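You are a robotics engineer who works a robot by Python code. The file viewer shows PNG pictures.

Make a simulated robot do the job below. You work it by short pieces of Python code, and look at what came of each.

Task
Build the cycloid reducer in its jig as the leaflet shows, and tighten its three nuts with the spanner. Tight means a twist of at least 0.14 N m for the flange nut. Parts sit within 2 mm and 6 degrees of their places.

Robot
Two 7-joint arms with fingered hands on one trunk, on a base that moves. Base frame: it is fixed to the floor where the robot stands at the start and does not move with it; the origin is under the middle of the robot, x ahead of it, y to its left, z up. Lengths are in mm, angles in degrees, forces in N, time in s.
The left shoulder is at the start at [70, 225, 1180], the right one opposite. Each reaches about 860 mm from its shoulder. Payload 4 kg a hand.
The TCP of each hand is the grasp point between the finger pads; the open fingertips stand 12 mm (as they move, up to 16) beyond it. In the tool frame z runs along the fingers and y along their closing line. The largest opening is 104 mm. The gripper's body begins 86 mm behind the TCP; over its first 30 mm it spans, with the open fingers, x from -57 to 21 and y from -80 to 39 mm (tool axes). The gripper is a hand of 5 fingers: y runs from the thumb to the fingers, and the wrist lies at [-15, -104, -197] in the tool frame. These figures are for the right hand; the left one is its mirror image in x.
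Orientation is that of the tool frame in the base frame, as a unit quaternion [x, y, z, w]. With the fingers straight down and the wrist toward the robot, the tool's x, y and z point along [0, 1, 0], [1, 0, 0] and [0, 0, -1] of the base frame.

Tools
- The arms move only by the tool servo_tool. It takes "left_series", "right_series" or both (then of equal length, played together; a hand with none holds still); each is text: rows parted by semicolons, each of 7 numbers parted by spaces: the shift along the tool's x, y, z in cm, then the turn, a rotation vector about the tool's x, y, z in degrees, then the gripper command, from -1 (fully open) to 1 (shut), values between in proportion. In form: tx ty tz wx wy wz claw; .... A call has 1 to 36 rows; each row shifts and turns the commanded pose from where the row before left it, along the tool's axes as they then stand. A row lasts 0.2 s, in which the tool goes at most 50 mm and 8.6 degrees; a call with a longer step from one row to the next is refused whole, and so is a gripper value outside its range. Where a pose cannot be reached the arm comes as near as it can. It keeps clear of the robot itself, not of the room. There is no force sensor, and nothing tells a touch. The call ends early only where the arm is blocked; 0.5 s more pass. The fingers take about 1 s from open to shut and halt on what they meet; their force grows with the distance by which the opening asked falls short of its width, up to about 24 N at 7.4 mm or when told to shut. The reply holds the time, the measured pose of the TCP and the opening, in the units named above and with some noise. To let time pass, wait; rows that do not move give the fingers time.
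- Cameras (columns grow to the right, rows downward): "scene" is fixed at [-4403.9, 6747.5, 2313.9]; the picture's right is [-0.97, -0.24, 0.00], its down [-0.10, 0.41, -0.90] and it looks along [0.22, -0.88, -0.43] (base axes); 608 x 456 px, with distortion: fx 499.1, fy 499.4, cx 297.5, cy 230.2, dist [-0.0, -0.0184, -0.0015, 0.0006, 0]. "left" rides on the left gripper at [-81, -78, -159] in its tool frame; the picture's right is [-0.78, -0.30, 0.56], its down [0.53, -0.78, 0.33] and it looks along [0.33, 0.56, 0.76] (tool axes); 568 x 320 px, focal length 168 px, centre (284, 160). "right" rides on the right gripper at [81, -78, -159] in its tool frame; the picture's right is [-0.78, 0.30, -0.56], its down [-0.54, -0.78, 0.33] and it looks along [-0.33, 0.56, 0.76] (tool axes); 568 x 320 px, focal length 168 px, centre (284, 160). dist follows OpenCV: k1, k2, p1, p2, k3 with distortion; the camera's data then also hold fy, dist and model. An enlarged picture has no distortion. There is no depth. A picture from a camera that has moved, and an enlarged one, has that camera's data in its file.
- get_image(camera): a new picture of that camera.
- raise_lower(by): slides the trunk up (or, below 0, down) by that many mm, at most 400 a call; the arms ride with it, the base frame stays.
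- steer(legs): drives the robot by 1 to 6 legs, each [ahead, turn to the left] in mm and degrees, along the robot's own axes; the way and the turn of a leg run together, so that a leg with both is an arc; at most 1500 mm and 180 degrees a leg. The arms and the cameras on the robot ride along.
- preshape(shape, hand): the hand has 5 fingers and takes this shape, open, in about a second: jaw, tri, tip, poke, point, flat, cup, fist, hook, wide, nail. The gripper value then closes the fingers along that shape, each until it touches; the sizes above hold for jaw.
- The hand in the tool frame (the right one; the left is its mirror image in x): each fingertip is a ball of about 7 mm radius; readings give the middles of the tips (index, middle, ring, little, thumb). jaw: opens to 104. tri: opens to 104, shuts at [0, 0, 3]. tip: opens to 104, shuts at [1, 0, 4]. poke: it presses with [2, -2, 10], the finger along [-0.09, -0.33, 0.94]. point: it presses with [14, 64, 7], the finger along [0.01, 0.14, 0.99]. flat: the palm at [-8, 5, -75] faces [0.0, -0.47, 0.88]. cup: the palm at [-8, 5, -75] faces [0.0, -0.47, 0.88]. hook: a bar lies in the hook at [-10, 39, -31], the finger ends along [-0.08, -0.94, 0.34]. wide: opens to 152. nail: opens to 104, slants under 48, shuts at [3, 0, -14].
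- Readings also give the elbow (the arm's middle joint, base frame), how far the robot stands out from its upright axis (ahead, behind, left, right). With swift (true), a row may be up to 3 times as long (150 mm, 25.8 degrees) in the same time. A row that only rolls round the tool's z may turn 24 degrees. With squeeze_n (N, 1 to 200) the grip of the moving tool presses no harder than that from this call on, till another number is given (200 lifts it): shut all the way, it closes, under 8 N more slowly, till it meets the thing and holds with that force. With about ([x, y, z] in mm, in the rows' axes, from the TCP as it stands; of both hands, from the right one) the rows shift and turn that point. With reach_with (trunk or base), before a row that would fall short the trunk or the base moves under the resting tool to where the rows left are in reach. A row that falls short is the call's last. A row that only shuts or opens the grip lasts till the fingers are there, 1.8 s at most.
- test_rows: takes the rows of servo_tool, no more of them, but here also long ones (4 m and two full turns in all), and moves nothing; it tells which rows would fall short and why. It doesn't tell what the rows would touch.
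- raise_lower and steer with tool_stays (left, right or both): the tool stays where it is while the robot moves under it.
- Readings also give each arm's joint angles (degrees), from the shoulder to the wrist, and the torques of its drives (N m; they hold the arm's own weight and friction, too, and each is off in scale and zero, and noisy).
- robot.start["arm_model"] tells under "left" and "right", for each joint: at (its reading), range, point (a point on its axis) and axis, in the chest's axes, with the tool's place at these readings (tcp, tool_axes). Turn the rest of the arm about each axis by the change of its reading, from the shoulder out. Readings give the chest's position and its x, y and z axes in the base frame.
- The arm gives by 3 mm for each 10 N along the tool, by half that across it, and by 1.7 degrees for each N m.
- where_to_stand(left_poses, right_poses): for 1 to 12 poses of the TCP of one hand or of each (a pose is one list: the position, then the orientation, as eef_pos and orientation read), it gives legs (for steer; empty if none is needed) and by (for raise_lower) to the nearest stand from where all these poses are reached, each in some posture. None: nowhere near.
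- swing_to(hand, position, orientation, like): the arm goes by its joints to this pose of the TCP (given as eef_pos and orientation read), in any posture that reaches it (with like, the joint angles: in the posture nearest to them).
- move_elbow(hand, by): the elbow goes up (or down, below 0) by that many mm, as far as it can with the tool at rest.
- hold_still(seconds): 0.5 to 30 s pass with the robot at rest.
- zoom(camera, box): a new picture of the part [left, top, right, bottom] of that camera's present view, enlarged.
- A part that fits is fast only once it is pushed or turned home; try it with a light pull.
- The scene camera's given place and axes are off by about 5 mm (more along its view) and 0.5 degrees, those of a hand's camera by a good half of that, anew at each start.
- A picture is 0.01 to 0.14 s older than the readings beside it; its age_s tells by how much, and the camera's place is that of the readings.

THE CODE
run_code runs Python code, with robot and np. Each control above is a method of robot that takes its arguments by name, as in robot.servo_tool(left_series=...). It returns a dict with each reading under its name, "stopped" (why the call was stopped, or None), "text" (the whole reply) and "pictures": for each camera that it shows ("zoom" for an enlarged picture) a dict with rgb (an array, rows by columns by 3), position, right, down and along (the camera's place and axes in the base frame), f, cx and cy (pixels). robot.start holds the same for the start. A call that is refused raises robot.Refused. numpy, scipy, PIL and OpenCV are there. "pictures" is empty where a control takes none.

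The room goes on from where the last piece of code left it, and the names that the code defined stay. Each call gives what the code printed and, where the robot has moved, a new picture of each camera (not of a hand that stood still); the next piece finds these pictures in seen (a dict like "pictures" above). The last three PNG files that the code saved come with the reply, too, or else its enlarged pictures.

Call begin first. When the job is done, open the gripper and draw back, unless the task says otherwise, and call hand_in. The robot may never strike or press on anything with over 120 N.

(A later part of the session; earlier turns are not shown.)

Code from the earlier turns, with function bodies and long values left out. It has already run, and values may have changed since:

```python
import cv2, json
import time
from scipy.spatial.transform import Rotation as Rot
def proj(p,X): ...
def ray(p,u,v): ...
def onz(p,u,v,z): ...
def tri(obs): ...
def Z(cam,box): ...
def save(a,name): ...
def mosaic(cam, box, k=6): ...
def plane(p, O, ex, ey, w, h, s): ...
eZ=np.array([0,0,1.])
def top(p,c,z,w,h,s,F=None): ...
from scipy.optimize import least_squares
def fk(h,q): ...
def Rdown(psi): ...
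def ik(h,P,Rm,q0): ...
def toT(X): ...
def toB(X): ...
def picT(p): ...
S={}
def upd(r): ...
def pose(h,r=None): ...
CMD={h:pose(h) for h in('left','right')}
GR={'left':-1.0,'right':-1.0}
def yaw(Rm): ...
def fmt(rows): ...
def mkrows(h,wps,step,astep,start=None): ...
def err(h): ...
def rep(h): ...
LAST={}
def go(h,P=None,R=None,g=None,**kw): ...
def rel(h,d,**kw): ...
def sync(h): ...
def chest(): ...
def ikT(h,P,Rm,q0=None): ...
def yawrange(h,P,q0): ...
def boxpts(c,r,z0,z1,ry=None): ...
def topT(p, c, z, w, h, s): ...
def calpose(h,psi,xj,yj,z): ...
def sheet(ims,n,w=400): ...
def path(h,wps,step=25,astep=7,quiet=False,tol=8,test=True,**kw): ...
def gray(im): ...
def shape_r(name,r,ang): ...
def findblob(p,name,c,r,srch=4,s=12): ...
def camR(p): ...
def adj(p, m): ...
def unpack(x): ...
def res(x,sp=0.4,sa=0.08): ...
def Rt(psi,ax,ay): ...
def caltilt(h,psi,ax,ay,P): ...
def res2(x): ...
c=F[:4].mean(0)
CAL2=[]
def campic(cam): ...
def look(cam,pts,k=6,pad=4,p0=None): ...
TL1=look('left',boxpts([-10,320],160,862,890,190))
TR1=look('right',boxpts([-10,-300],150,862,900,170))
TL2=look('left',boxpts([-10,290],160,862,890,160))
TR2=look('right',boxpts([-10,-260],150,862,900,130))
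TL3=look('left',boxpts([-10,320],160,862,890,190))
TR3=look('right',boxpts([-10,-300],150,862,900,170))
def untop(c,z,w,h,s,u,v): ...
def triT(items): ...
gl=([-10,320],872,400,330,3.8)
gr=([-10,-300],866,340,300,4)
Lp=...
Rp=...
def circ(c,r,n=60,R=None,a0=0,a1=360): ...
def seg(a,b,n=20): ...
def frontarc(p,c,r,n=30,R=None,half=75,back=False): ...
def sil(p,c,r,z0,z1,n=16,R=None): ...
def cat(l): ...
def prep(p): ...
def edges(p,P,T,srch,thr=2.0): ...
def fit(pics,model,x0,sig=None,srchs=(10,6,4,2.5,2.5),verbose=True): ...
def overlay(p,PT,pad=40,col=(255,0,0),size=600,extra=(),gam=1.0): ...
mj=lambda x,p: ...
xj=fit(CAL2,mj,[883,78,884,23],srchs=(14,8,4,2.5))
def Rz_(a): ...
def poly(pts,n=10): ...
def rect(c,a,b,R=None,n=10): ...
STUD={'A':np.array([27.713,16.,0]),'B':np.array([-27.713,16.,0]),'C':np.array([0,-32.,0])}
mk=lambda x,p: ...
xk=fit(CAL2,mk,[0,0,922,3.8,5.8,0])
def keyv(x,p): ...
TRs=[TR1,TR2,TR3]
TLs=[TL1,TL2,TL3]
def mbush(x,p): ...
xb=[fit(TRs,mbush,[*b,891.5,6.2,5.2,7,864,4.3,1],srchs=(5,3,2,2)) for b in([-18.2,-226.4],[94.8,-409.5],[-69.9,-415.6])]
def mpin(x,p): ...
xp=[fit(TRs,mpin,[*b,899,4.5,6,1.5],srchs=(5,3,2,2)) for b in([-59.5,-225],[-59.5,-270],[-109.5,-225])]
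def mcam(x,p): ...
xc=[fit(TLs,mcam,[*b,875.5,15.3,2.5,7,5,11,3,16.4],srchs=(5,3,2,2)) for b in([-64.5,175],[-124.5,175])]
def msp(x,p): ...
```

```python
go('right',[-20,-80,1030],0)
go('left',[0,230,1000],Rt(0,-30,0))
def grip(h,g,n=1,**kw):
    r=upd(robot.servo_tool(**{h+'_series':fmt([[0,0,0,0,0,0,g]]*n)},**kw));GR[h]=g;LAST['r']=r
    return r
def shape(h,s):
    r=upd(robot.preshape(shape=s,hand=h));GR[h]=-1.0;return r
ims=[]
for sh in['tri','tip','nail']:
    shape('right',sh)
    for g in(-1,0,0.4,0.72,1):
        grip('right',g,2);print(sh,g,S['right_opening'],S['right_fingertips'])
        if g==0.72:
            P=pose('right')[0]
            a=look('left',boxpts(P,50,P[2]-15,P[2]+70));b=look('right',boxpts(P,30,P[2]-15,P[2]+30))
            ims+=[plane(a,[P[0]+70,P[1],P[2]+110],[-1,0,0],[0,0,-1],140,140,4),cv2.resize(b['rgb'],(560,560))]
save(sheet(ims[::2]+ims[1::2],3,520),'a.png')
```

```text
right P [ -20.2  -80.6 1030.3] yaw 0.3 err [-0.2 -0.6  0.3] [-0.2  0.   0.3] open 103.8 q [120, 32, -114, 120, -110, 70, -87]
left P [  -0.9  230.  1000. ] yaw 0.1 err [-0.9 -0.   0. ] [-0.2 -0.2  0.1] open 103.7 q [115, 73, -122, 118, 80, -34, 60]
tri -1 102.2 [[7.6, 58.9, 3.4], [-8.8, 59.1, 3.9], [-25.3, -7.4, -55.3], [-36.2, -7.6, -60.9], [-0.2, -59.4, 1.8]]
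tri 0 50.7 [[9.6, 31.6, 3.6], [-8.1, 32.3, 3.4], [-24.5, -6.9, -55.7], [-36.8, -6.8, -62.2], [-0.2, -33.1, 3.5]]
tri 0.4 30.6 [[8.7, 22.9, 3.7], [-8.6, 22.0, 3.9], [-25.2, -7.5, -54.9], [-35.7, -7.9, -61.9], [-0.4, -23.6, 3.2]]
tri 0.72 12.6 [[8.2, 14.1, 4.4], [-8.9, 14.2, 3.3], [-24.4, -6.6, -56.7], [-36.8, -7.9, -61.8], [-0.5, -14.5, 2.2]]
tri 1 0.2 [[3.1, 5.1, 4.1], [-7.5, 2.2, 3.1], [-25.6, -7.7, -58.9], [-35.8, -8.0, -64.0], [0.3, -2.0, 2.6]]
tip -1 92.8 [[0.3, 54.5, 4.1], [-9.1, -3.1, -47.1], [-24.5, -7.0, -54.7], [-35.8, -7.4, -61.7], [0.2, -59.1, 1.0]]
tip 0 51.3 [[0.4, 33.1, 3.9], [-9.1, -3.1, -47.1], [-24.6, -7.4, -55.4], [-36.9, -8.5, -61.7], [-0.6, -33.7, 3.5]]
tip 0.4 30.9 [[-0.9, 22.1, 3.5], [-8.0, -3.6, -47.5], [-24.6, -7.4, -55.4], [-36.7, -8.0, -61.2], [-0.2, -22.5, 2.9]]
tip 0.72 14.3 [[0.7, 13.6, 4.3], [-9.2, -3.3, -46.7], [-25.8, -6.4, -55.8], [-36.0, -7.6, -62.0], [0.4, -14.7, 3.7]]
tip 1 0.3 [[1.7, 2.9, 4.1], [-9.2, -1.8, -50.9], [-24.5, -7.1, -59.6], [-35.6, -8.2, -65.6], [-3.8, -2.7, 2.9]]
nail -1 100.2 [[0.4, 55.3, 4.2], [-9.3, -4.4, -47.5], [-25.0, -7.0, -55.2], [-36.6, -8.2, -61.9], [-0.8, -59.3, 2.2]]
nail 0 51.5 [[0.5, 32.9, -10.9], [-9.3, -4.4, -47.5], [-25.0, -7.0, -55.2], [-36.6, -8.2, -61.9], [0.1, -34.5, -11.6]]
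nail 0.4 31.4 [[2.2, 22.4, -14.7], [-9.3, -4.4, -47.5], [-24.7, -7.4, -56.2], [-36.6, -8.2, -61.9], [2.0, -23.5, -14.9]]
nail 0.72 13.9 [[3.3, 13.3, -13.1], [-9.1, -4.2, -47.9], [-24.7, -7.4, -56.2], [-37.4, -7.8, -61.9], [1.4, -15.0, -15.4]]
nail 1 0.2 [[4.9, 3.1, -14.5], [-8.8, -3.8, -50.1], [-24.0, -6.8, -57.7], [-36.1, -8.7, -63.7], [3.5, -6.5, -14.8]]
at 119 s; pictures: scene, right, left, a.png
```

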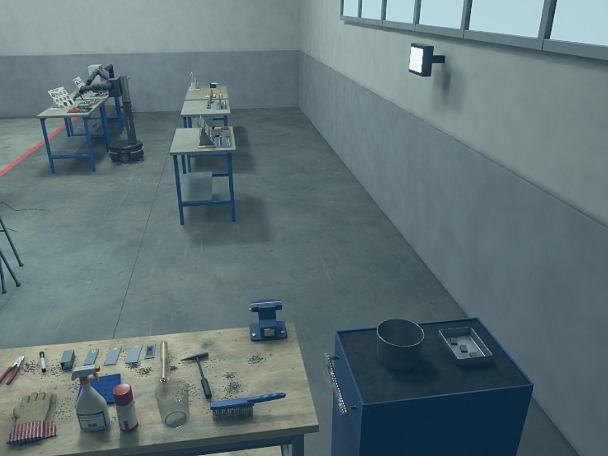

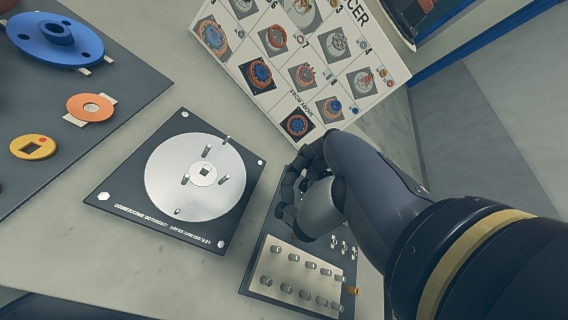

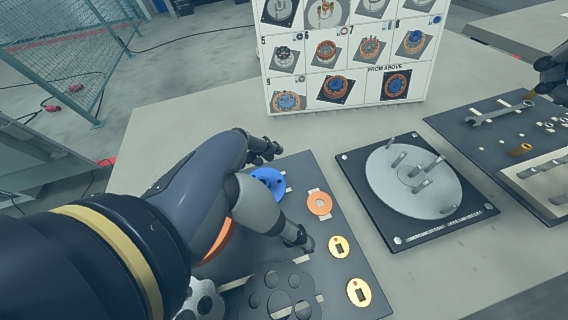

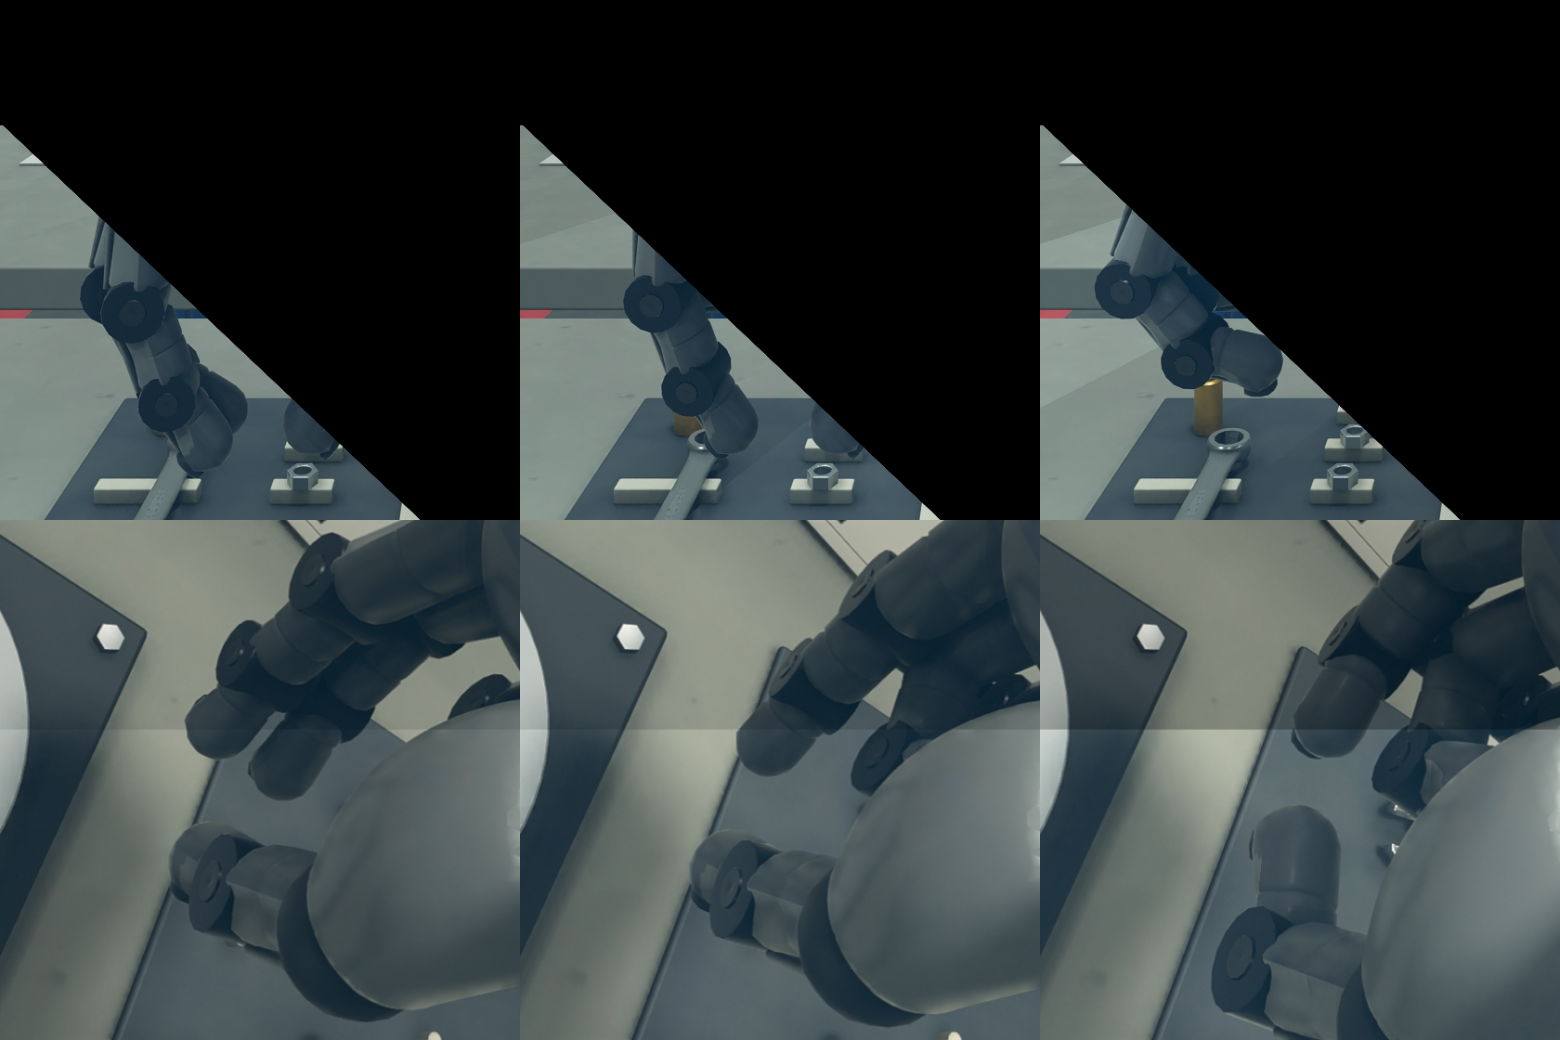

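```python
CAMT={}
for h in('left','right'):
    p=campic(h);P,Rm=pose(h);CAMT[h]=(Rm.T@(p['position']-P),Rm.T@camR(p));print(CAMT[h])
def obspose(h,C,T,roll,px=(200,-30)):
    cp,cr=CAMT[h];sx=1 if h=='left' else -1
    d=cr@np.array([sx*px[0]/168.4,px[1]/168.4,1]);d/=np.linalg.norm(d)
    los=np.asarray(T,float)-C;los/=np.linalg.norm(los)
    e=-cp-d*(-cp@d);e/=np.linalg.norm(e)   # toward tcp
    up=eZ-los*los[2];up/=np.linalg.norm(up);side=np.cross(up,los)*sx
    e2=np.cos(np.radians(roll))*side+np.sin(np.radians(roll))*up
    Rm=np.stack([los,e2,np.cross(los,e2)],1)@np.stack([d,e,np.cross(d,e)],1).T
    return np.asarray(C,float)-Rm@cp,Rm
for C in([0,220,1040],[-60,220,1040],[40,240,1040]):
  for roll in range(-180,180,30):
    P,Rm=obspose('left',np.array(C,float),[0,0,925],roll)
    q,e=ikT('left',P,Rm)
    print(C,roll,P.round(0),'z',Rm[:,2],'wrist',(P+Rm@[15,-104,-197]).round(0),q.round(0),round(e,1))
```

```text
(array([ -80.52,  -82.14, -162.33]), array([[-0.78,  0.53,  0.34],
       [-0.3 , -0.78,  0.55],
       [ 0.56,  0.33,  0.76]]))
(array([  83.13,  -78.23, -158.64]), array([[-0.78, -0.53, -0.33],
       [ 0.3 , -0.78,  0.55],
       [-0.55,  0.33,  0.77]]))
[0, 220, 1040] -180 [-155.  110.  982.] z [-0.35 -0.93 -0.1 ] wrist [ -63.  274. 1102.] [  89.   60. -103.  111.  138.  -72.  119.] 0.0
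[0, 220, 1040] -150 [-134.  146.  914.] z [-0.47 -0.83 -0.29] wrist [ -70.  290. 1071.] [  96.   60. -117.  110.  124.  -60.   93.] 0.0
[0, 220, 1040] -120 [-78. 172. 863.] z [-0.47 -0.72 -0.52] wrist [ -58.  306. 1040.] [  95.   58. -122.  105.  113.  -44.   70.] 0.0
[0, 220, 1040] -90 [  0. 182. 845.] z [-0.34 -0.61 -0.71] wrist [ -30.  317. 1019.] [  88.   56. -116.   96.  107.  -31.   45.] 0.0
[0, 220, 1040] -60 [ 78. 172. 863.] z [-0.12 -0.56 -0.82] wrist [   5.  320. 1013.] [  85.   51. -112.   87.  127.  -18.    0.] 0.0
[0, 220, 1040] -30 [134. 146. 914.] z [ 0.13 -0.56 -0.82] wrist [  40.  315. 1024.] [ 100.   39. -138.   79.   51.   25.   70.] 0.0
[0, 220, 1040] 0 [155. 110. 982.] z [ 0.35 -0.61 -0.71] wrist [  63.  302. 1049.] [  96.   39. -127.   74.   46.   36.   49.] 0.0
[0, 220, 1040] 30 [ 134.   74. 1051.] z [ 0.47 -0.72 -0.52] wrist [  70.  286. 1080.] [  97.   39. -121.   75.   40.   48.   30.] 0.0
[0, 220, 1040] 60 [  78.   47. 1101.] z [ 0.47 -0.83 -0.29] wrist [  58.  270. 1111.] [  97.   42. -114.   81.   29.   58.   14.] 0.0
[0, 220, 1040] 90 [  -0.   38. 1120.] z [ 0.34 -0.93 -0.1 ] wrist [  30.  259. 1132.] [ 101.   44. -115.   89.   19.   66.   -7.] 0.0
[0, 220, 1040] 120 [ -78.   47. 1101.] z [ 0.12 -0.99  0.01] wrist [  -5.  256. 1138.] [ 73.  51. -77.  98. 161. -73. 169.] 22.9
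[0, 220, 1040] 150 [-134.   74. 1051.] z [-0.13 -0.99  0.01] wrist [ -40.  261. 1127.] [ 84.  56. -92. 107. 153. -76. 146.] 0.0
[-60, 220, 1040] -180 [-180.   72.  984.] z [-0.09 -0.99 -0.09] wrist [-135.  256. 1102.] [ 100.   63. -118.  126.  137.  -48.  131.] 0.0
[-60, 220, 1040] -150 [-170.  111.  915.] z [-0.23 -0.93 -0.28] wrist [-146.  270. 1070.] [ 105.   62. -131.  126.  115.  -40.  116.] 0.0
[-60, 220, 1040] -120 [-122.  151.  864.] z [-0.26 -0.82 -0.51] wrist [-139.  288. 1039.] [  99.   64. -130.  122.   89.  -34.  106.] 0.0
[-60, 220, 1040] -90 [-49. 180. 845.] z [-0.17 -0.69 -0.7 ] wrist [-115.  306. 1018.] [  90.   64. -122.  115.   66.  -26.   95.] 0.0
[-60, 220, 1040] -60 [ 28. 192. 864.] z [ 0.03 -0.58 -0.81] wrist [ -81.  318. 1012.] [  79.   63. -107.  107.   48.  -17.   82.] 0.0
[-60, 220, 1040] -30 [ 90. 182. 915.] z [ 0.27 -0.51 -0.81] wrist [ -47.  322. 1023.] [ 69.  61. -90. 100.  45.  -7.  56.] 0.0
[-60, 220, 1040] 0 [119. 154. 984.] z [ 0.5  -0.51 -0.7 ] wrist [ -21.  316. 1047.] [  85.   57. -107.   96.   66.   14.   18.] 0.0
[-60, 220, 1040] 30 [ 108.  114. 1053.] z [ 0.64 -0.57 -0.5 ] wrist [ -10.  302. 1079.] [  92.   55. -110.   96.   51.   27.   12.] 0.0
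[-60, 220, 1040] 60 [  60.   75. 1104.] z [ 0.67 -0.68 -0.28] wrist [ -17.  284. 1110.] [  96.   54. -110.  100.   37.   37.    1.] 0.0
[-60, 220, 1040] 90 [ -12.   45. 1122.] z [ 0.58 -0.81 -0.08] wrist [ -41.  267. 1131.] [  98.   56. -109.  107.   21.   44.  -11.] 0.0
[-60, 220, 1040] 120 [ -90.   34. 1104.] z [ 0.38 -0.92  0.03] wrist [ -75.  254. 1137.] [ 69.  59. -77. 115. 161. -49. 169.] 27.7
[-60, 220, 1040] 150 [-151.   44. 1053.] z [ 0.14 -0.99  0.03] wrist [-109.  250. 1126.] [  98.   61. -110.  122.  159.  -49.  146.] 0.0
[40, 240, 1040] -180 [-132.  154.  987.] z [-0.49 -0.87 -0.06] wrist [ -13.  306. 1100.] [  91.   57. -106.   98.  142.  -86.  105.] 0.0
[40, 240, 1040] -150 [-106.  184.  917.] z [-0.6  -0.75 -0.26] wrist [ -17.  322. 1068.] [  91.   57. -111.   96.  128.  -73.   77.] 0.0
[40, 240, 1040] -120 [-46. 198. 865.] z [-0.58 -0.65 -0.49] wrist [  -3.  335. 1037.] [  89.   54. -115.   90.  124.  -56.   48.] 0.0
[40, 240, 1040] -90 [ 32. 194. 847.] z [-0.44 -0.58 -0.69] wrist [  26.  340. 1016.] [  87.   49. -115.   80.  132.  -40.   14.] 0.0
[40, 240, 1040] -60 [107. 173. 865.] z [-0.22 -0.56 -0.8 ] wrist [  61.  337. 1009.] [  79.   45. -103.   69.  145.  -35.  -25.] 0.0
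[40, 240, 1040] -30 [160. 140. 917.] z [ 0.03 -0.6  -0.8 ] wrist [  94.  326. 1020.] [  96.   30. -142.   60.   43.   44.   83.] 0.0
[40, 240, 1040] 0 [175. 103. 987.] z [ 0.23 -0.69 -0.68] wrist [ 116.  311. 1045.] [  94.   29. -131.   55.   41.   55.   61.] 0.0
[40, 240, 1040] 30 [ 149.   74. 1057.] z [ 0.34 -0.8  -0.49] wrist [ 120.  295. 1078.] [  93.   31. -119.   57.   34.   66.   41.] 0.0
[40, 240, 1040] 60 [  89.   60. 1108.] z [ 0.32 -0.91 -0.26] wrist [ 106.  282. 1109.] [  95.   35. -115.   64.   28.   76.   19.] 0.0
[40, 240, 1040] 90 [  11.   64. 1127.] z [ 0.18 -0.98 -0.06] wrist [  77.  277. 1130.] [  94.   41. -107.   75.   13.   84.   -0.] 0.0
[40, 240, 1040] 120 [ -64.   85. 1108.] z [-0.04 -1.    0.05] wrist [  41.  280. 1136.] [ 72.  46. -71.  85. 161. -92. 169.] 16.7
[40, 240, 1040] 150 [-117.  118. 1057.] z [-0.29 -0.96  0.05] wrist [   8.  290. 1125.] [ 78.  53. -83.  94. 152. -95. 141.] 0.0
at 119 s; pictures: none, as the robot has not moved
```

```python
def hexa(c,r,R=None,n=4,a0=0):
    R=np.eye(3) if R is None else R
    return poly([np.asarray(c,float)+R@(r/np.cos(np.pi/6)*np.array([np.cos(a),np.sin(a),0])) for a in np.radians(a0+60*np.arange(6))],n)
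STAGE={'disc':True,'studs':True,'dowel':True,'extra':None}
def jigmodel(p):
    l=[hexa([a*85,b*85,875.1],5.0) for a in(-1,1) for b in(-1,1)]
    if STAGE['disc']:l.append(circ([0,0,884.14],77.98,60))
    for s in STUD.values():
        l.append(circ(s+[0,0,931.8],2.95,14))
        if STAGE['studs']:l.append(sil(p,s,3.96,916,929,6))
    if STAGE['dowel']:l+=[circ([s*70.2,0,917.35],1.8,10) for s in(-1,1)]
    if STAGE['extra']:l.append(STAGE['extra'](p))
    return cat(l)
def jigfix(p,verbose=False):
    P,T=jigmodel(p);c=p['position']
    def m(x,_):
        Rm=Rot.from_rotvec(np.radians(x[3:])).as_matrix();return (P-c)@Rm.T+c+x[:3],T
    x=fit([p],m,np.zeros(6),sig=[2,2,2,.25,.25,.25],srchs=(9,5,3,2),verbose=verbose)
    Rm=Rot.from_rotvec(np.radians(x[3:])).as_matrix();q=dict(p)
    q['position']=c-Rm.T@x[:3]
    for k in('right','down','along'):q[k]=Rm.T@p[k]
    X=np.array([0,0,930.]);q['shift']=Rm.T@(X-c-x[:3])+c-X;q['inl']=LAST['inl'];q['fix']=(Rm,c,x[:3])
    return q
def jiglook(h,zt=980):
    return jigfix(look(h,boxpts([0,0],93,874,876)+boxpts([0,0],45,900,zt)))
WATCH={'left':(np.array([50,200,965.]),Rt(-10,-33,0)),'right':(np.array([50,-200,965.]),Rt(10,33,0))}
shape('right','tri');grip('right',0.3)
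path('right',[([-18.3,-226.3,1000],Rdown(-70),0.3),([-18.3,-226.3,925],Rdown(-70),0.3)])
go('left',*WATCH['left'])
a=jiglook('left');print(a['shift'],a['inl'],a['position'])
BUSH=dict(h=29,r=7.5)
def bushmodel(p,c,R=None,top=True):
    R=np.eye(3) if R is None else R;c=np.asarray(c,float);ax=R[:,2]
    l=[sil(p,c,7.45,1.5,BUSH['h']-2,14,R),frontarc(p,c+ax*0.8,7.45,14,R)]
    if top:l+=[circ(c+ax*BUSH['h'],6.7,20,R),circ(c+ax*BUSH['h'],5.3,20,R)]
    return cat(l)
b=look('right',boxpts([-18.3,-226.3],30,863,940))
x=fit([b],lambda x,p:bushmodel(p,[x[0],x[1],863.2]),[-18.3,-226.3])
save(sheet([overlay(a,jigmodel(a),size=780),overlay(b,bushmodel(b,[*x,863.2]),pad=130,size=780)],2,780),'a.png')
```

```text
right P [ -17.6 -227.6  925.7] yaw -69.6 err [ 0.7 -1.3  0.7] [-0.3  0.1  0.4] open 37.3 q [110, 32, -126, 111, -104, 92, -34]
left P [ 48.9 201.9 965.4] yaw -8.2 err [-1.1  1.9  0.4] [ 0.  -0.1  0.3] open 103.7 q [105, 63, -122, 106, 94, -18, 40]
[-0.73  0.19 -1.14] 0.9606299212598425 [ -44.12  234.05 1136.65]
fit [ -18.79 -226.43] inl 63/82 med 0.45
at 126 s; pictures: scene, right, left, a.png
```

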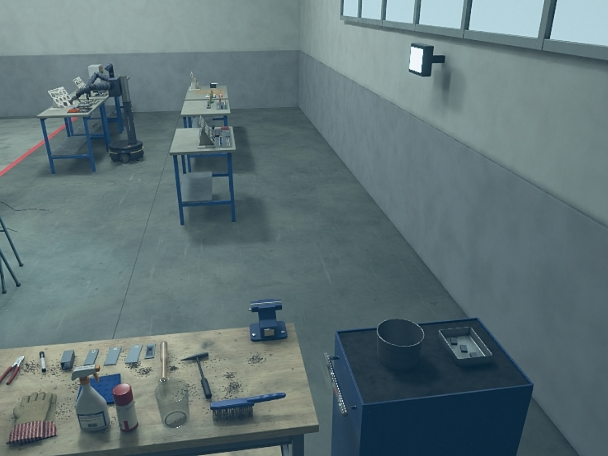

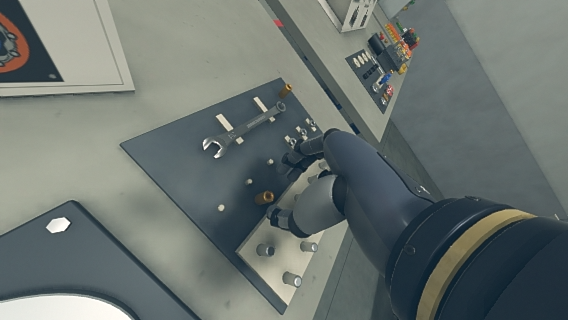

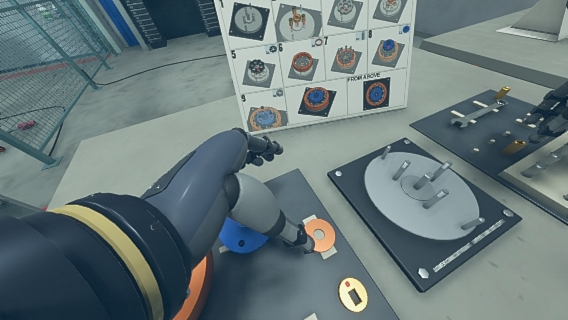

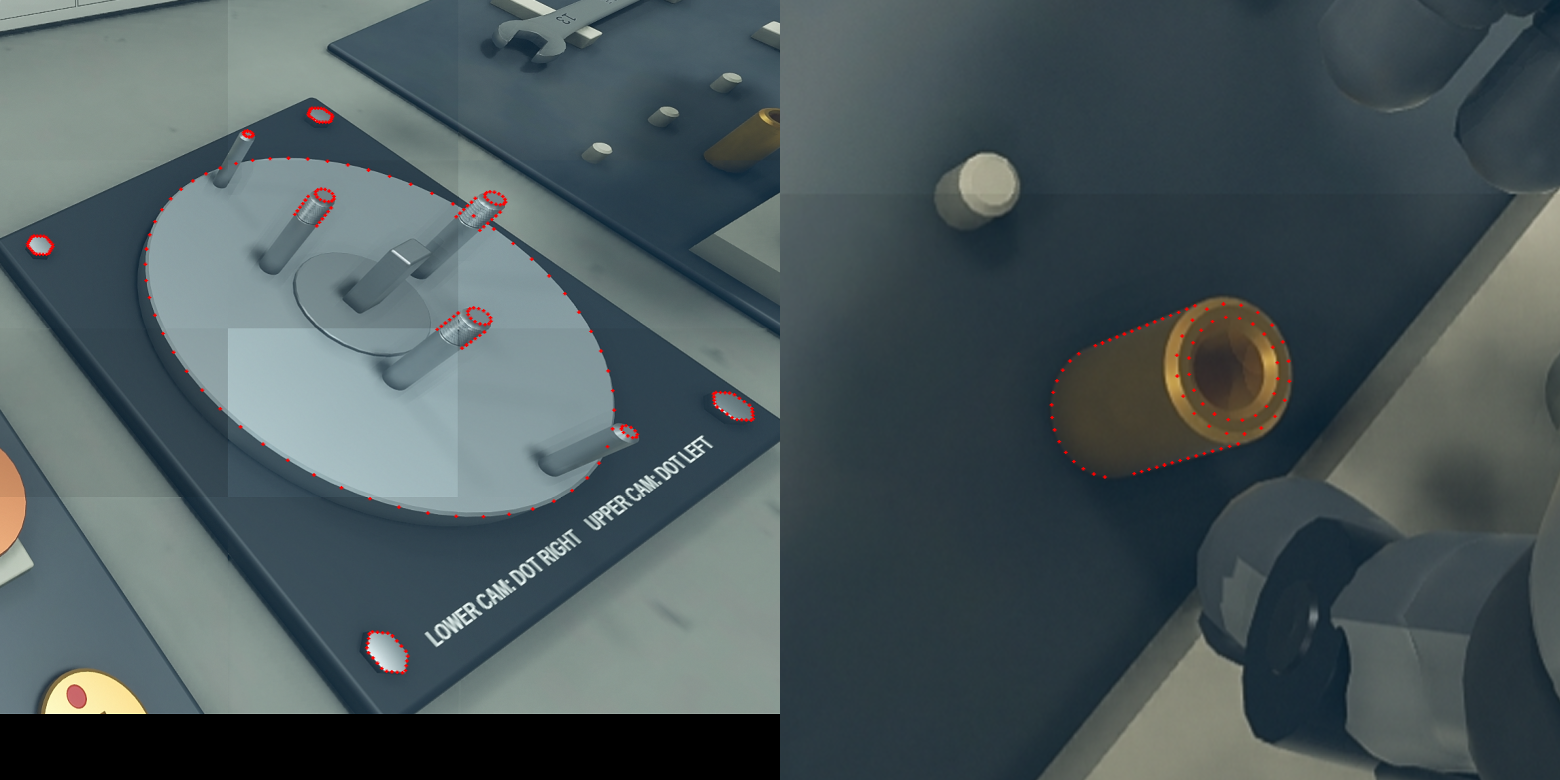

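```python
def rebase(h,al=0.4):
    e,a=err(h);CMD[h]=(CMD[h][0]+al*e,Rot.from_rotvec(np.radians(a)*al).as_matrix()@CMD[h][1])
def mb2(x,p):
    BUSH['h']=x[2];return bushmodel(p,[x[0],x[1],863.2])
x=fit([b],mb2,[-18.6,-226.3,28],srchs=(4,3,2));BUSH['h']=28.0
rebase('right',0.8);rebase('left',0.6)
Rm=Rdown(-70);P=np.array([x[0],x[1],887.])-Rm@[0,1.2,0]
go('right',P+[0,0,15],Rm,0.45,step=10);go('right',P,step=6)
for g in(0.6,0.7):grip('right',g);
grip('right',1,2,squeeze_n=10);print(S['right_opening'],S['right_fingertips'])
rel('right',[0,0,30],step=8);print(S['right_opening'],S['right_fingertips'])
P=pose('right')[0]
b=look('right',boxpts(P,30,P[2]-30,P[2]+15));a=look('left',boxpts(P,40,P[2]-30,P[2]+15))
def mheld(x,p): return bushmodel(p,x[:3],Rot.from_rotvec(np.radians([x[3],x[4],0])).as_matrix(),top=False)
c=P+Rm@[0,1.2,23.8]
save(sheet([overlay(q,mheld([*c,0,0],q),pad=70,size=780,gam=0.7) for q in(a,b)],2,780),'a.png')
```

```text
fit [ -18.75 -226.37   26.45] inl 63/82 med 0.38
right P [ -18.5 -224.9  901.2] yaw -70.1 err [ 0.7  0.3 -0.8] [ 0.2  0.1 -0.1] open 29.0 q [107, 31, -126, 110, -106, 90, -31]
right P [ -18.5 -224.8  886.8] yaw -70.1 err [ 0.6  0.4 -0.2] [ 0.2  0.1 -0.1] open 28.3 q [105, 30, -127, 109, -107, 89, -30]
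8.3 [[9.1, 8.9, 3.6], [-9.5, 9.9, 3.0], [-24.4, -7.1, -60.5], [-35.9, -7.7, -66.9], [0.0, -11.4, 2.2]]
right P [ -19.6 -225.1  917.1] yaw -70.1 err [-0.4  0.1  0.1] [ 0.3 -0.  -0.1] open 8.2 q [108, 32, -125, 110, -105, 92, -32]
8.2 [[9.1, 8.9, 3.6], [-9.2, 11.1, 2.6], [-24.8, -3.9, -65.4], [-37.6, -6.6, -70.5], [-0.4, -9.7, 2.0]]
Traceback (most recent call last):
  File "code27", line 14, in <module>
    b=look('right',boxpts(P,30,P[2]-30,P[2]+15));a=look('left',boxpts(P,40,P[2]-30,P[2]+15))
                                                   ~~~~^^^^^^^^^^^^^^^^^^^^^^^^^^^^^^^^^^^^^
  File "code20", line 30, in look
    q=adj(picT(mosaic(cam,box,k)),MNT[cam]);q['cam']=cam;q['tcp']=pose(cam)
               ~~~~~~^^^^^^^^^^^
  File "code3", line 16, in mosaic
    p=Z(cam,[x,y,x+w,y+h])
  File "code2", line 21, in Z
    return robot.zoom(camera=cam,box=[float(b) for b in box])['pictures']['zoom']
           ~~~~~~~~~~^^^^^^^^^^^^^^^^^^^^^^^^^^^^^^^^^^^^^^^^
Refused: 569.6523879224601 is not a number from 0 to 568
at 133 s; pictures: scene, right, 643_zoom.png, 644_zoom.png
```

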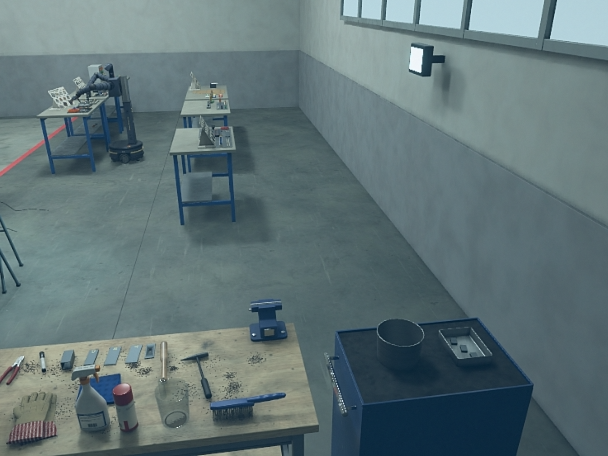

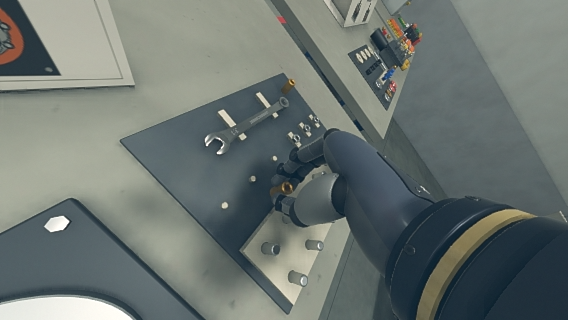

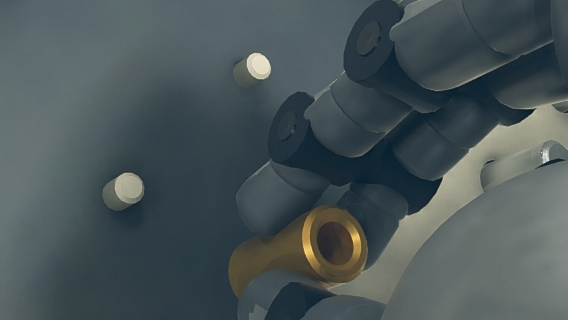

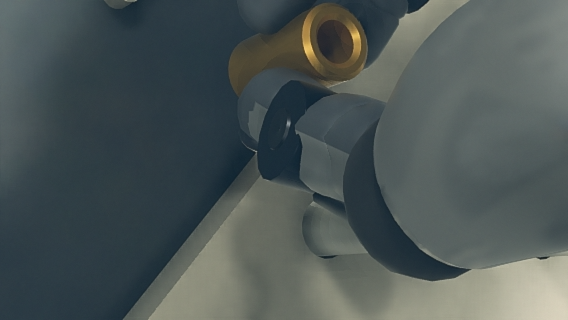

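```python
def mosaic(cam,box,k=6):
    l,t,r,b=box
    l=max(0,l);t=max(0,t);r=min(568,r);b=min(320,b)
    assert r>l+2 and b>t+2,'out of view'
    w,h=568/k,320/k
    nx=max(1,int(np.ceil((r-l-2)/(w-2))));ny=max(1,int(np.ceil((b-t-2)/(h-2))))
    xs=np.linspace(l,r-w,nx) if nx>1 else [(l+r-w)/2]
    ys=np.linspace(t,b-h,ny) if ny>1 else [(t+b-h)/2]
    xs=np.clip(xs,0,568-w-1e-6);ys=np.clip(ys,0,320-h-1e-6)
    l,t,r,b=xs[0],ys[0],xs[-1]+w,ys[-1]+h
    f=168.4*k
    W=int((r-l)*k);H=int((b-t)*k)
    out=np.zeros((H,W,3),np.uint8);have=np.zeros((H,W),bool)
    cx=(284-l)*k;cy=(160-t)*k
    for y in ys:
        for x in xs:
            p=Z(cam,[x,y,x+w,y+h])
            s=f/p['f']
            M_=np.array([[s,0,cx-s*p['cx']],[0,s,cy-s*p['cy']]])
            im=cv2.warpAffine(p['rgb'],M_,(W,H),flags=cv2.INTER_CUBIC,borderMode=cv2.BORDER_REPLICATE).astype(np.float32)
            m=cv2.warpAffine(np.ones(p['rgb'].shape[:2],np.uint8),M_,(W,H),flags=cv2.INTER_NEAREST)>0
            ov=m&have
            if ov.sum()>500:
                a_,b_=out[ov].astype(np.float32).mean(1),im[ov].mean(1);ok=(a_>15)&(a_<235)&(b_>15)&(b_<235)
                if ok.sum()>200:im*=np.clip(np.median(a_[ok]/b_[ok]),0.6,1.6)
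            out[m]=np.clip(im[m],0,255).astype(np.uint8);have|=m
    q={kk:p[kk] for kk in ['position','right','down','along']}
    q.update(rgb=out,f=f,cx=cx,cy=cy,cam=cam)
    return q
rel('right',[0,0,55])
Rm=Rdown(-60);go('right',STUD['A']+[0,0,972]-Rm@[0,1.2,0],Rm);rel('right',[0,0,-10],step=5)
def both(zt=980):
    a=jiglook('left',zt);b=jiglook('right',zt);print('fix',a['shift'],'%.2f'%a['inl'],b['shift'],'%.2f'%b['inl']);return a,b
a,b=both()
P=pose('right')[0];c=P+Rm@[0,1.2,23.8]
def Rxy(x,y,z=0): return Rot.from_rotvec(np.radians([x,y,z])).as_matrix()
def mheld(x,p):
    BUSH['h']=x[5];return bushmodel(p,x[:3],Rxy(x[3],x[4]),top=True)
x=fit([a,b],mheld,[*c,0,0,28],sig=[3,3,3,5,5,1],srchs=(12,8,4,3,2))
save(sheet([overlay(q,mheld(x,q),pad=70,size=780,gam=0.7,extra=[circ(STUD['A']+[0,0,931.8],2.95,14)]) for q in(a,b)],2,780),'a.png')
```

```text
right P [ -20.2 -225.6  972.2] yaw -70.1 err [-1.  -0.4  0.2] [ 0.2  0.1 -0.1] open 8.2 q [116, 33, -123, 112, -99, 95, -36]
right P [ 26.1  17.6 971.1] yaw -60.3 err [-1.   0.6 -0.9] [ 0.1  0.  -0.3] open 7.5 q [105, -4, -111, 77, -95, 100, -42]
right P [ 26.6  17.1 962.1] yaw -60.3 err [-0.6  0.1  0.1] [ 0.1 -0.1 -0.3] open 7.5 q [101, -4, -109, 77, -99, 101, -42]
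fix [ 0.24  1.21 -0.85] 0.85 [-1.38  0.2  -0.15] 0.69
fit [ 26.73  15.66 940.76  -4.62   0.1   28.82] inl 59/164 med 0.56
at 138 s; pictures: scene, right, a.png
```

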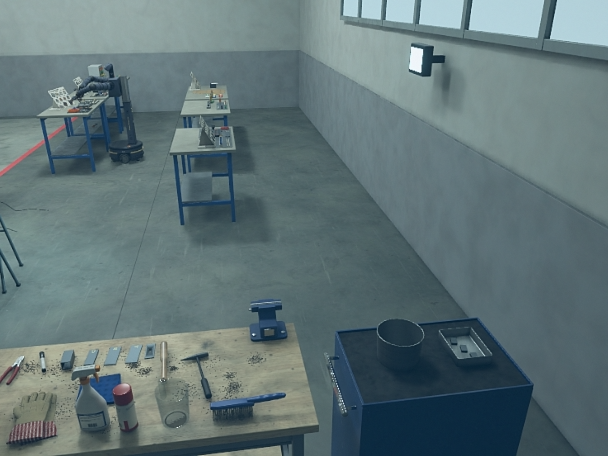

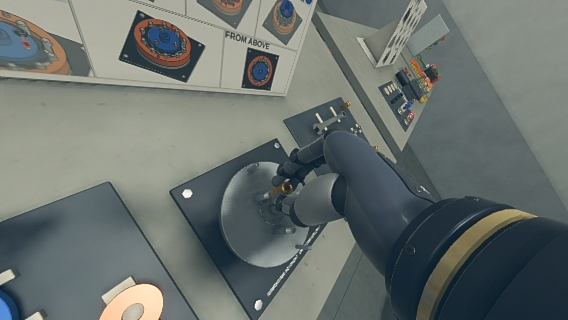

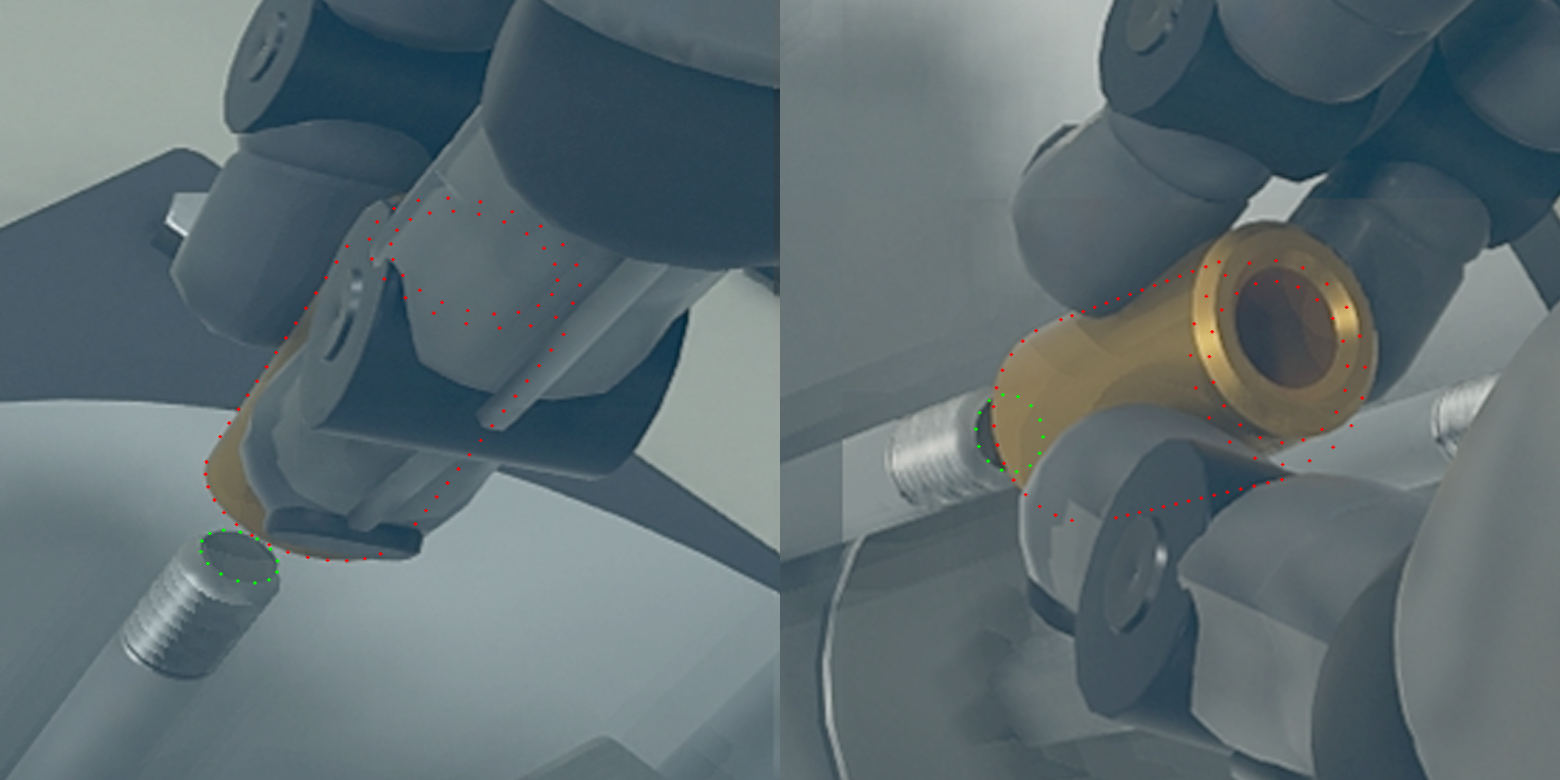

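```python
def chan(p,w):
    q={k:v for k,v in p.items() if k!='blur'}
    im=np.sqrt(p['rgb'].astype(np.float32)+4)*16
    g=cv2.GaussianBlur(im@np.array(w,np.float32),(0,0),1.0)
    q['blur']=np.repeat(g[...,None],3,2);return q
go('right',STUD['A']+[0,0,966],0)
a,b=both()
P,Rm=pose('right');c=P+Rm@[0,1.2,23.8]
def mheld(x,p):
    BUSH['h']=x[5];return bushmodel(p,x[:3],Rxy(x[3],x[4]),top=True)
x=fit([a,b],mheld,[*c,0,0,28],sig=[3,3,3,5,5,1],srchs=(12,8,4,3,2))
save(sheet([overlay(q,mheld(x,q),pad=70,size=780,gam=0.7,extra=[circ(STUD['A']+[0,0,931.8],2.95,14)]) for q in(a,b)],2,780),'a.png')
```

```text
right P [ 28.5  15.5 964.9] yaw 0.3 err [ 0.8 -0.5 -1.1] [ 0.  -0.   0.3] open 7.4 q [103, 15, -108, 102, -119, 73, -85]
fix [ 0.34  1.11 -0.79] 0.82 [-0.11 -0.4  -0.27] 0.73
fit [ 27.28  18.25 947.97   3.38   1.94  24.75] inl 46/164 med 0.57
at 140 s; pictures: scene, right, a.png
```

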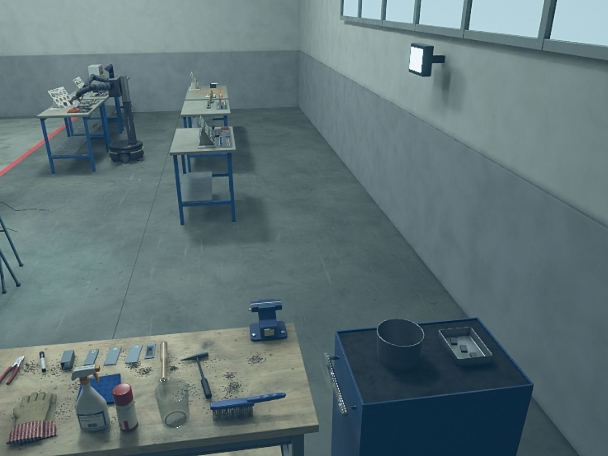

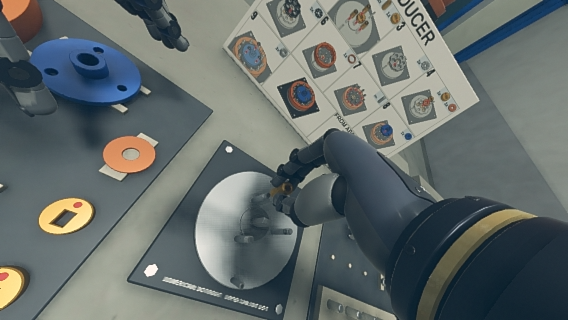

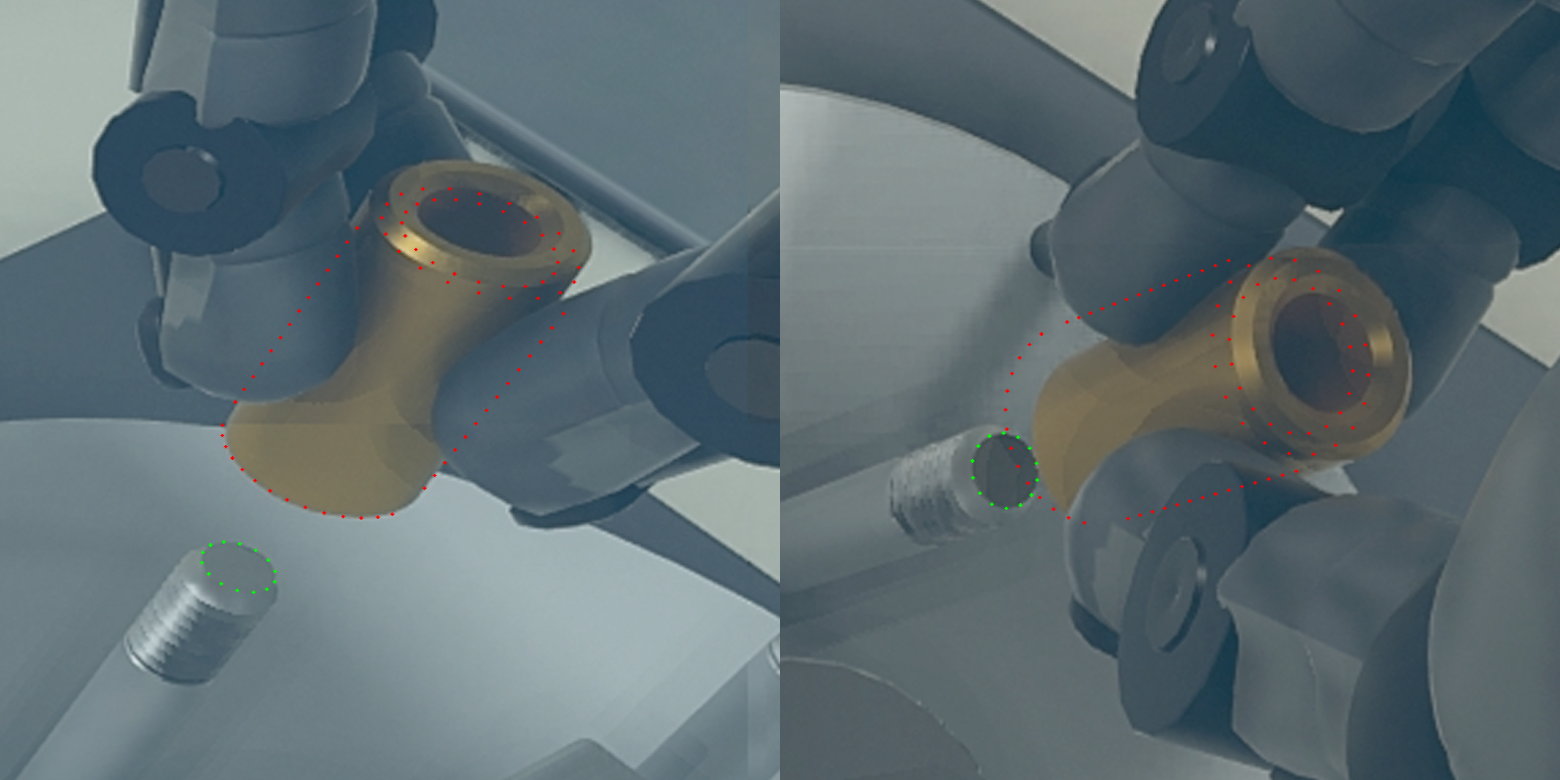

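```python
from scipy.optimize import differential_evolution
def gradt(p,sg):
    key='gt%.1f'%sg
    if key not in p or p.get('gtid')!=id(prep(p)):
        im=prep(p);gx=cv2.Sobel(im,cv2.CV_32F,1,0)/8;gy=cv2.Sobel(im,cv2.CV_32F,0,1)/8
        a,b,c=(gx*gx).mean(2),(gx*gy).mean(2),(gy*gy).mean(2);m=np.sqrt(a+c)+1e-6
        w=np.clip((m-0.5)/2.5,0,1)/m**2
        p[key]=cv2.GaussianBlur(np.dstack([(a-c)*w,2*b*w]),(0,0),sg);p['gtid']=id(prep(p))
    return p[key]
def escore(p,P,T,sg):
    uv=proj(p,P);t=proj(p,P+0.05*T)-uv;t/=np.linalg.norm(t,axis=1)[:,None]+1e-9
    g=cv2.remap(gradt(p,sg),uv[:,:1].astype(np.float32),uv[:,1:].astype(np.float32),cv2.INTER_LINEAR)[:,0]
    return np.maximum(-(g[:,0]*(t[:,0]**2-t[:,1]**2)+g[:,1]*2*t[:,0]*t[:,1]),0).mean()
def gfit(pics,model,x0,rng,sig=None,sg=1.5,it=45,pop=14,seed=1,verbose=True):
    x0=np.array(x0,float);rng=np.array(rng,float)
    f=lambda x:-sum(escore(p,*model(x,p),sg) for p in pics)/len(pics)
    d=differential_evolution(f,list(zip(x0-rng,x0+rng)),maxiter=it,popsize=pop,seed=seed,polish=False,tol=1e-3,x0=x0)
    if verbose:print('global',d.x.round(2),'score %.2f'%-d.fun)
    return fit(pics,model,d.x,sig=rng if sig is None else sig,srchs=(3,2,2),verbose=verbose)
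def bushmodel(p,c,R=None,top=True):
    R=np.eye(3) if R is None else R;c=np.asarray(c,float);ax=R[:,2];h=BUSH['h']
    l=[sil(p,c,7.45,1.,7,5,R),sil(p,c,7.45,h-5,h-1,3,R),frontarc(p,c+ax*0.8,7.45,20,R,half=88),frontarc(p,c+ax*(h-0.8),7.45,20,R,back=True,half=88)]
    if top:l+=[circ(c+ax*h,6.7,12,R),circ(c+ax*h,5.3,12,R),frontarc(p,c+ax*(h-1),4.3,8,R,back=True)]
    return cat(l)
t0=time.time()
x=gfit([a,b],mheld,[*c,0,0,27],[4,4,6,8,8,3]);print(time.time()-t0,c)
save(sheet([overlay(q,mheld(x,q),pad=70,size=780,gam=0.7,extra=[circ(STUD['A']+[0,0,931.8],2.95,14)]) for q in(a,b)],2,780),'a.png')
```

```text
global [ 28.19  13.98 944.61  -0.35   3.7   28.42] score 0.56
fit [ 28.42  13.83 944.5   -0.81   3.05  28.6 ] inl 131/176 med 0.32
11.46395206451416 [ 29.7   15.54 941.1 ]
at 140 s; pictures: a.png
```

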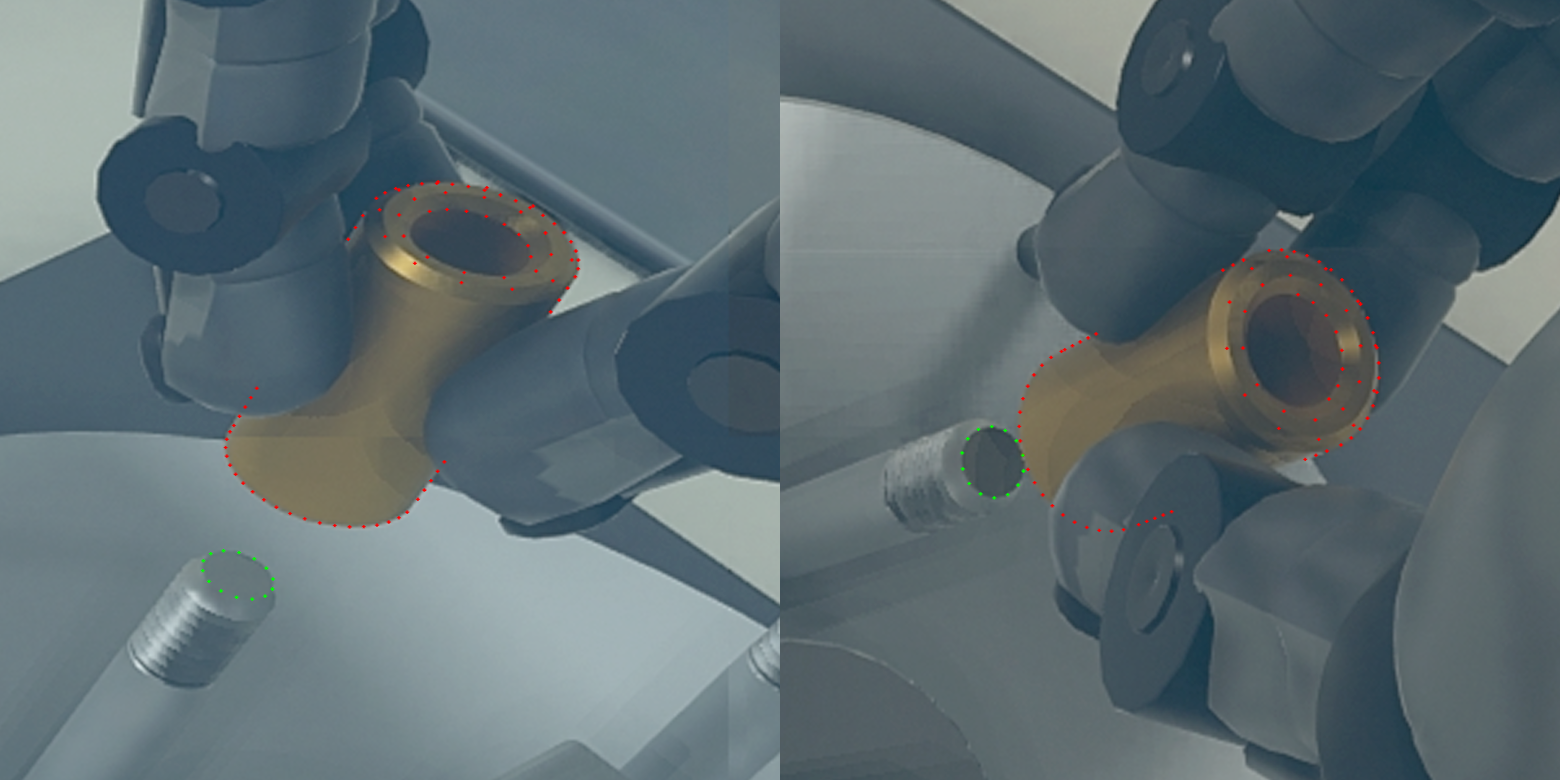

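```python
def bring(h,c,Ro,c1,Ro1,**kw):
    D=Ro1@Ro.T;P,Rm=CMD[h]
    return go(h,np.asarray(c1,float)+D@(P-np.asarray(c,float)),D@Rm,**kw)
BUSH['h']=28.6
def mheld(x,p): return bushmodel(p,x[:3],Rxy(x[3],x[4]))
bring('right',x[:3],Rxy(x[3],x[4]),STUD['A']+[0,0,936],Rz_(-30),step=6,astep=5)
a,b=both()
x=gfit([a,b],mheld,[27.7,16,936,0,0],[2,2,2,3,3],it=25)
def show(pics,model,x,extra=(),pad=70,name='a.png',gam=0.7,size=700):
    save(sheet([overlay(q,model(x,q),pad=pad,size=size,gam=gam,extra=extra) for q in pics],len(pics),size),name)
show([a,b],mheld,x,[circ(STUD['A']+[0,0,931.8],2.95,14)])
```

```text
right P [ 27.   19.2 957.7] yaw -30.1 err [-0.   0.7  0.2] [-0.1 -0.  -0.1] open 7.4 q [101, 4, -108, 94, -115, 92, -59]
fix [ 0.39  1.62 -0.9 ] 0.79 [ 0.65 -0.57 -0.43] 0.60
global [ 28.8   17.97 935.8    1.74  -1.24] score 0.56
fit [ 28.65  18.4  936.27   1.75  -1.15] inl 119/176 med 0.35
at 142 s; pictures: scene, right, a.png
```

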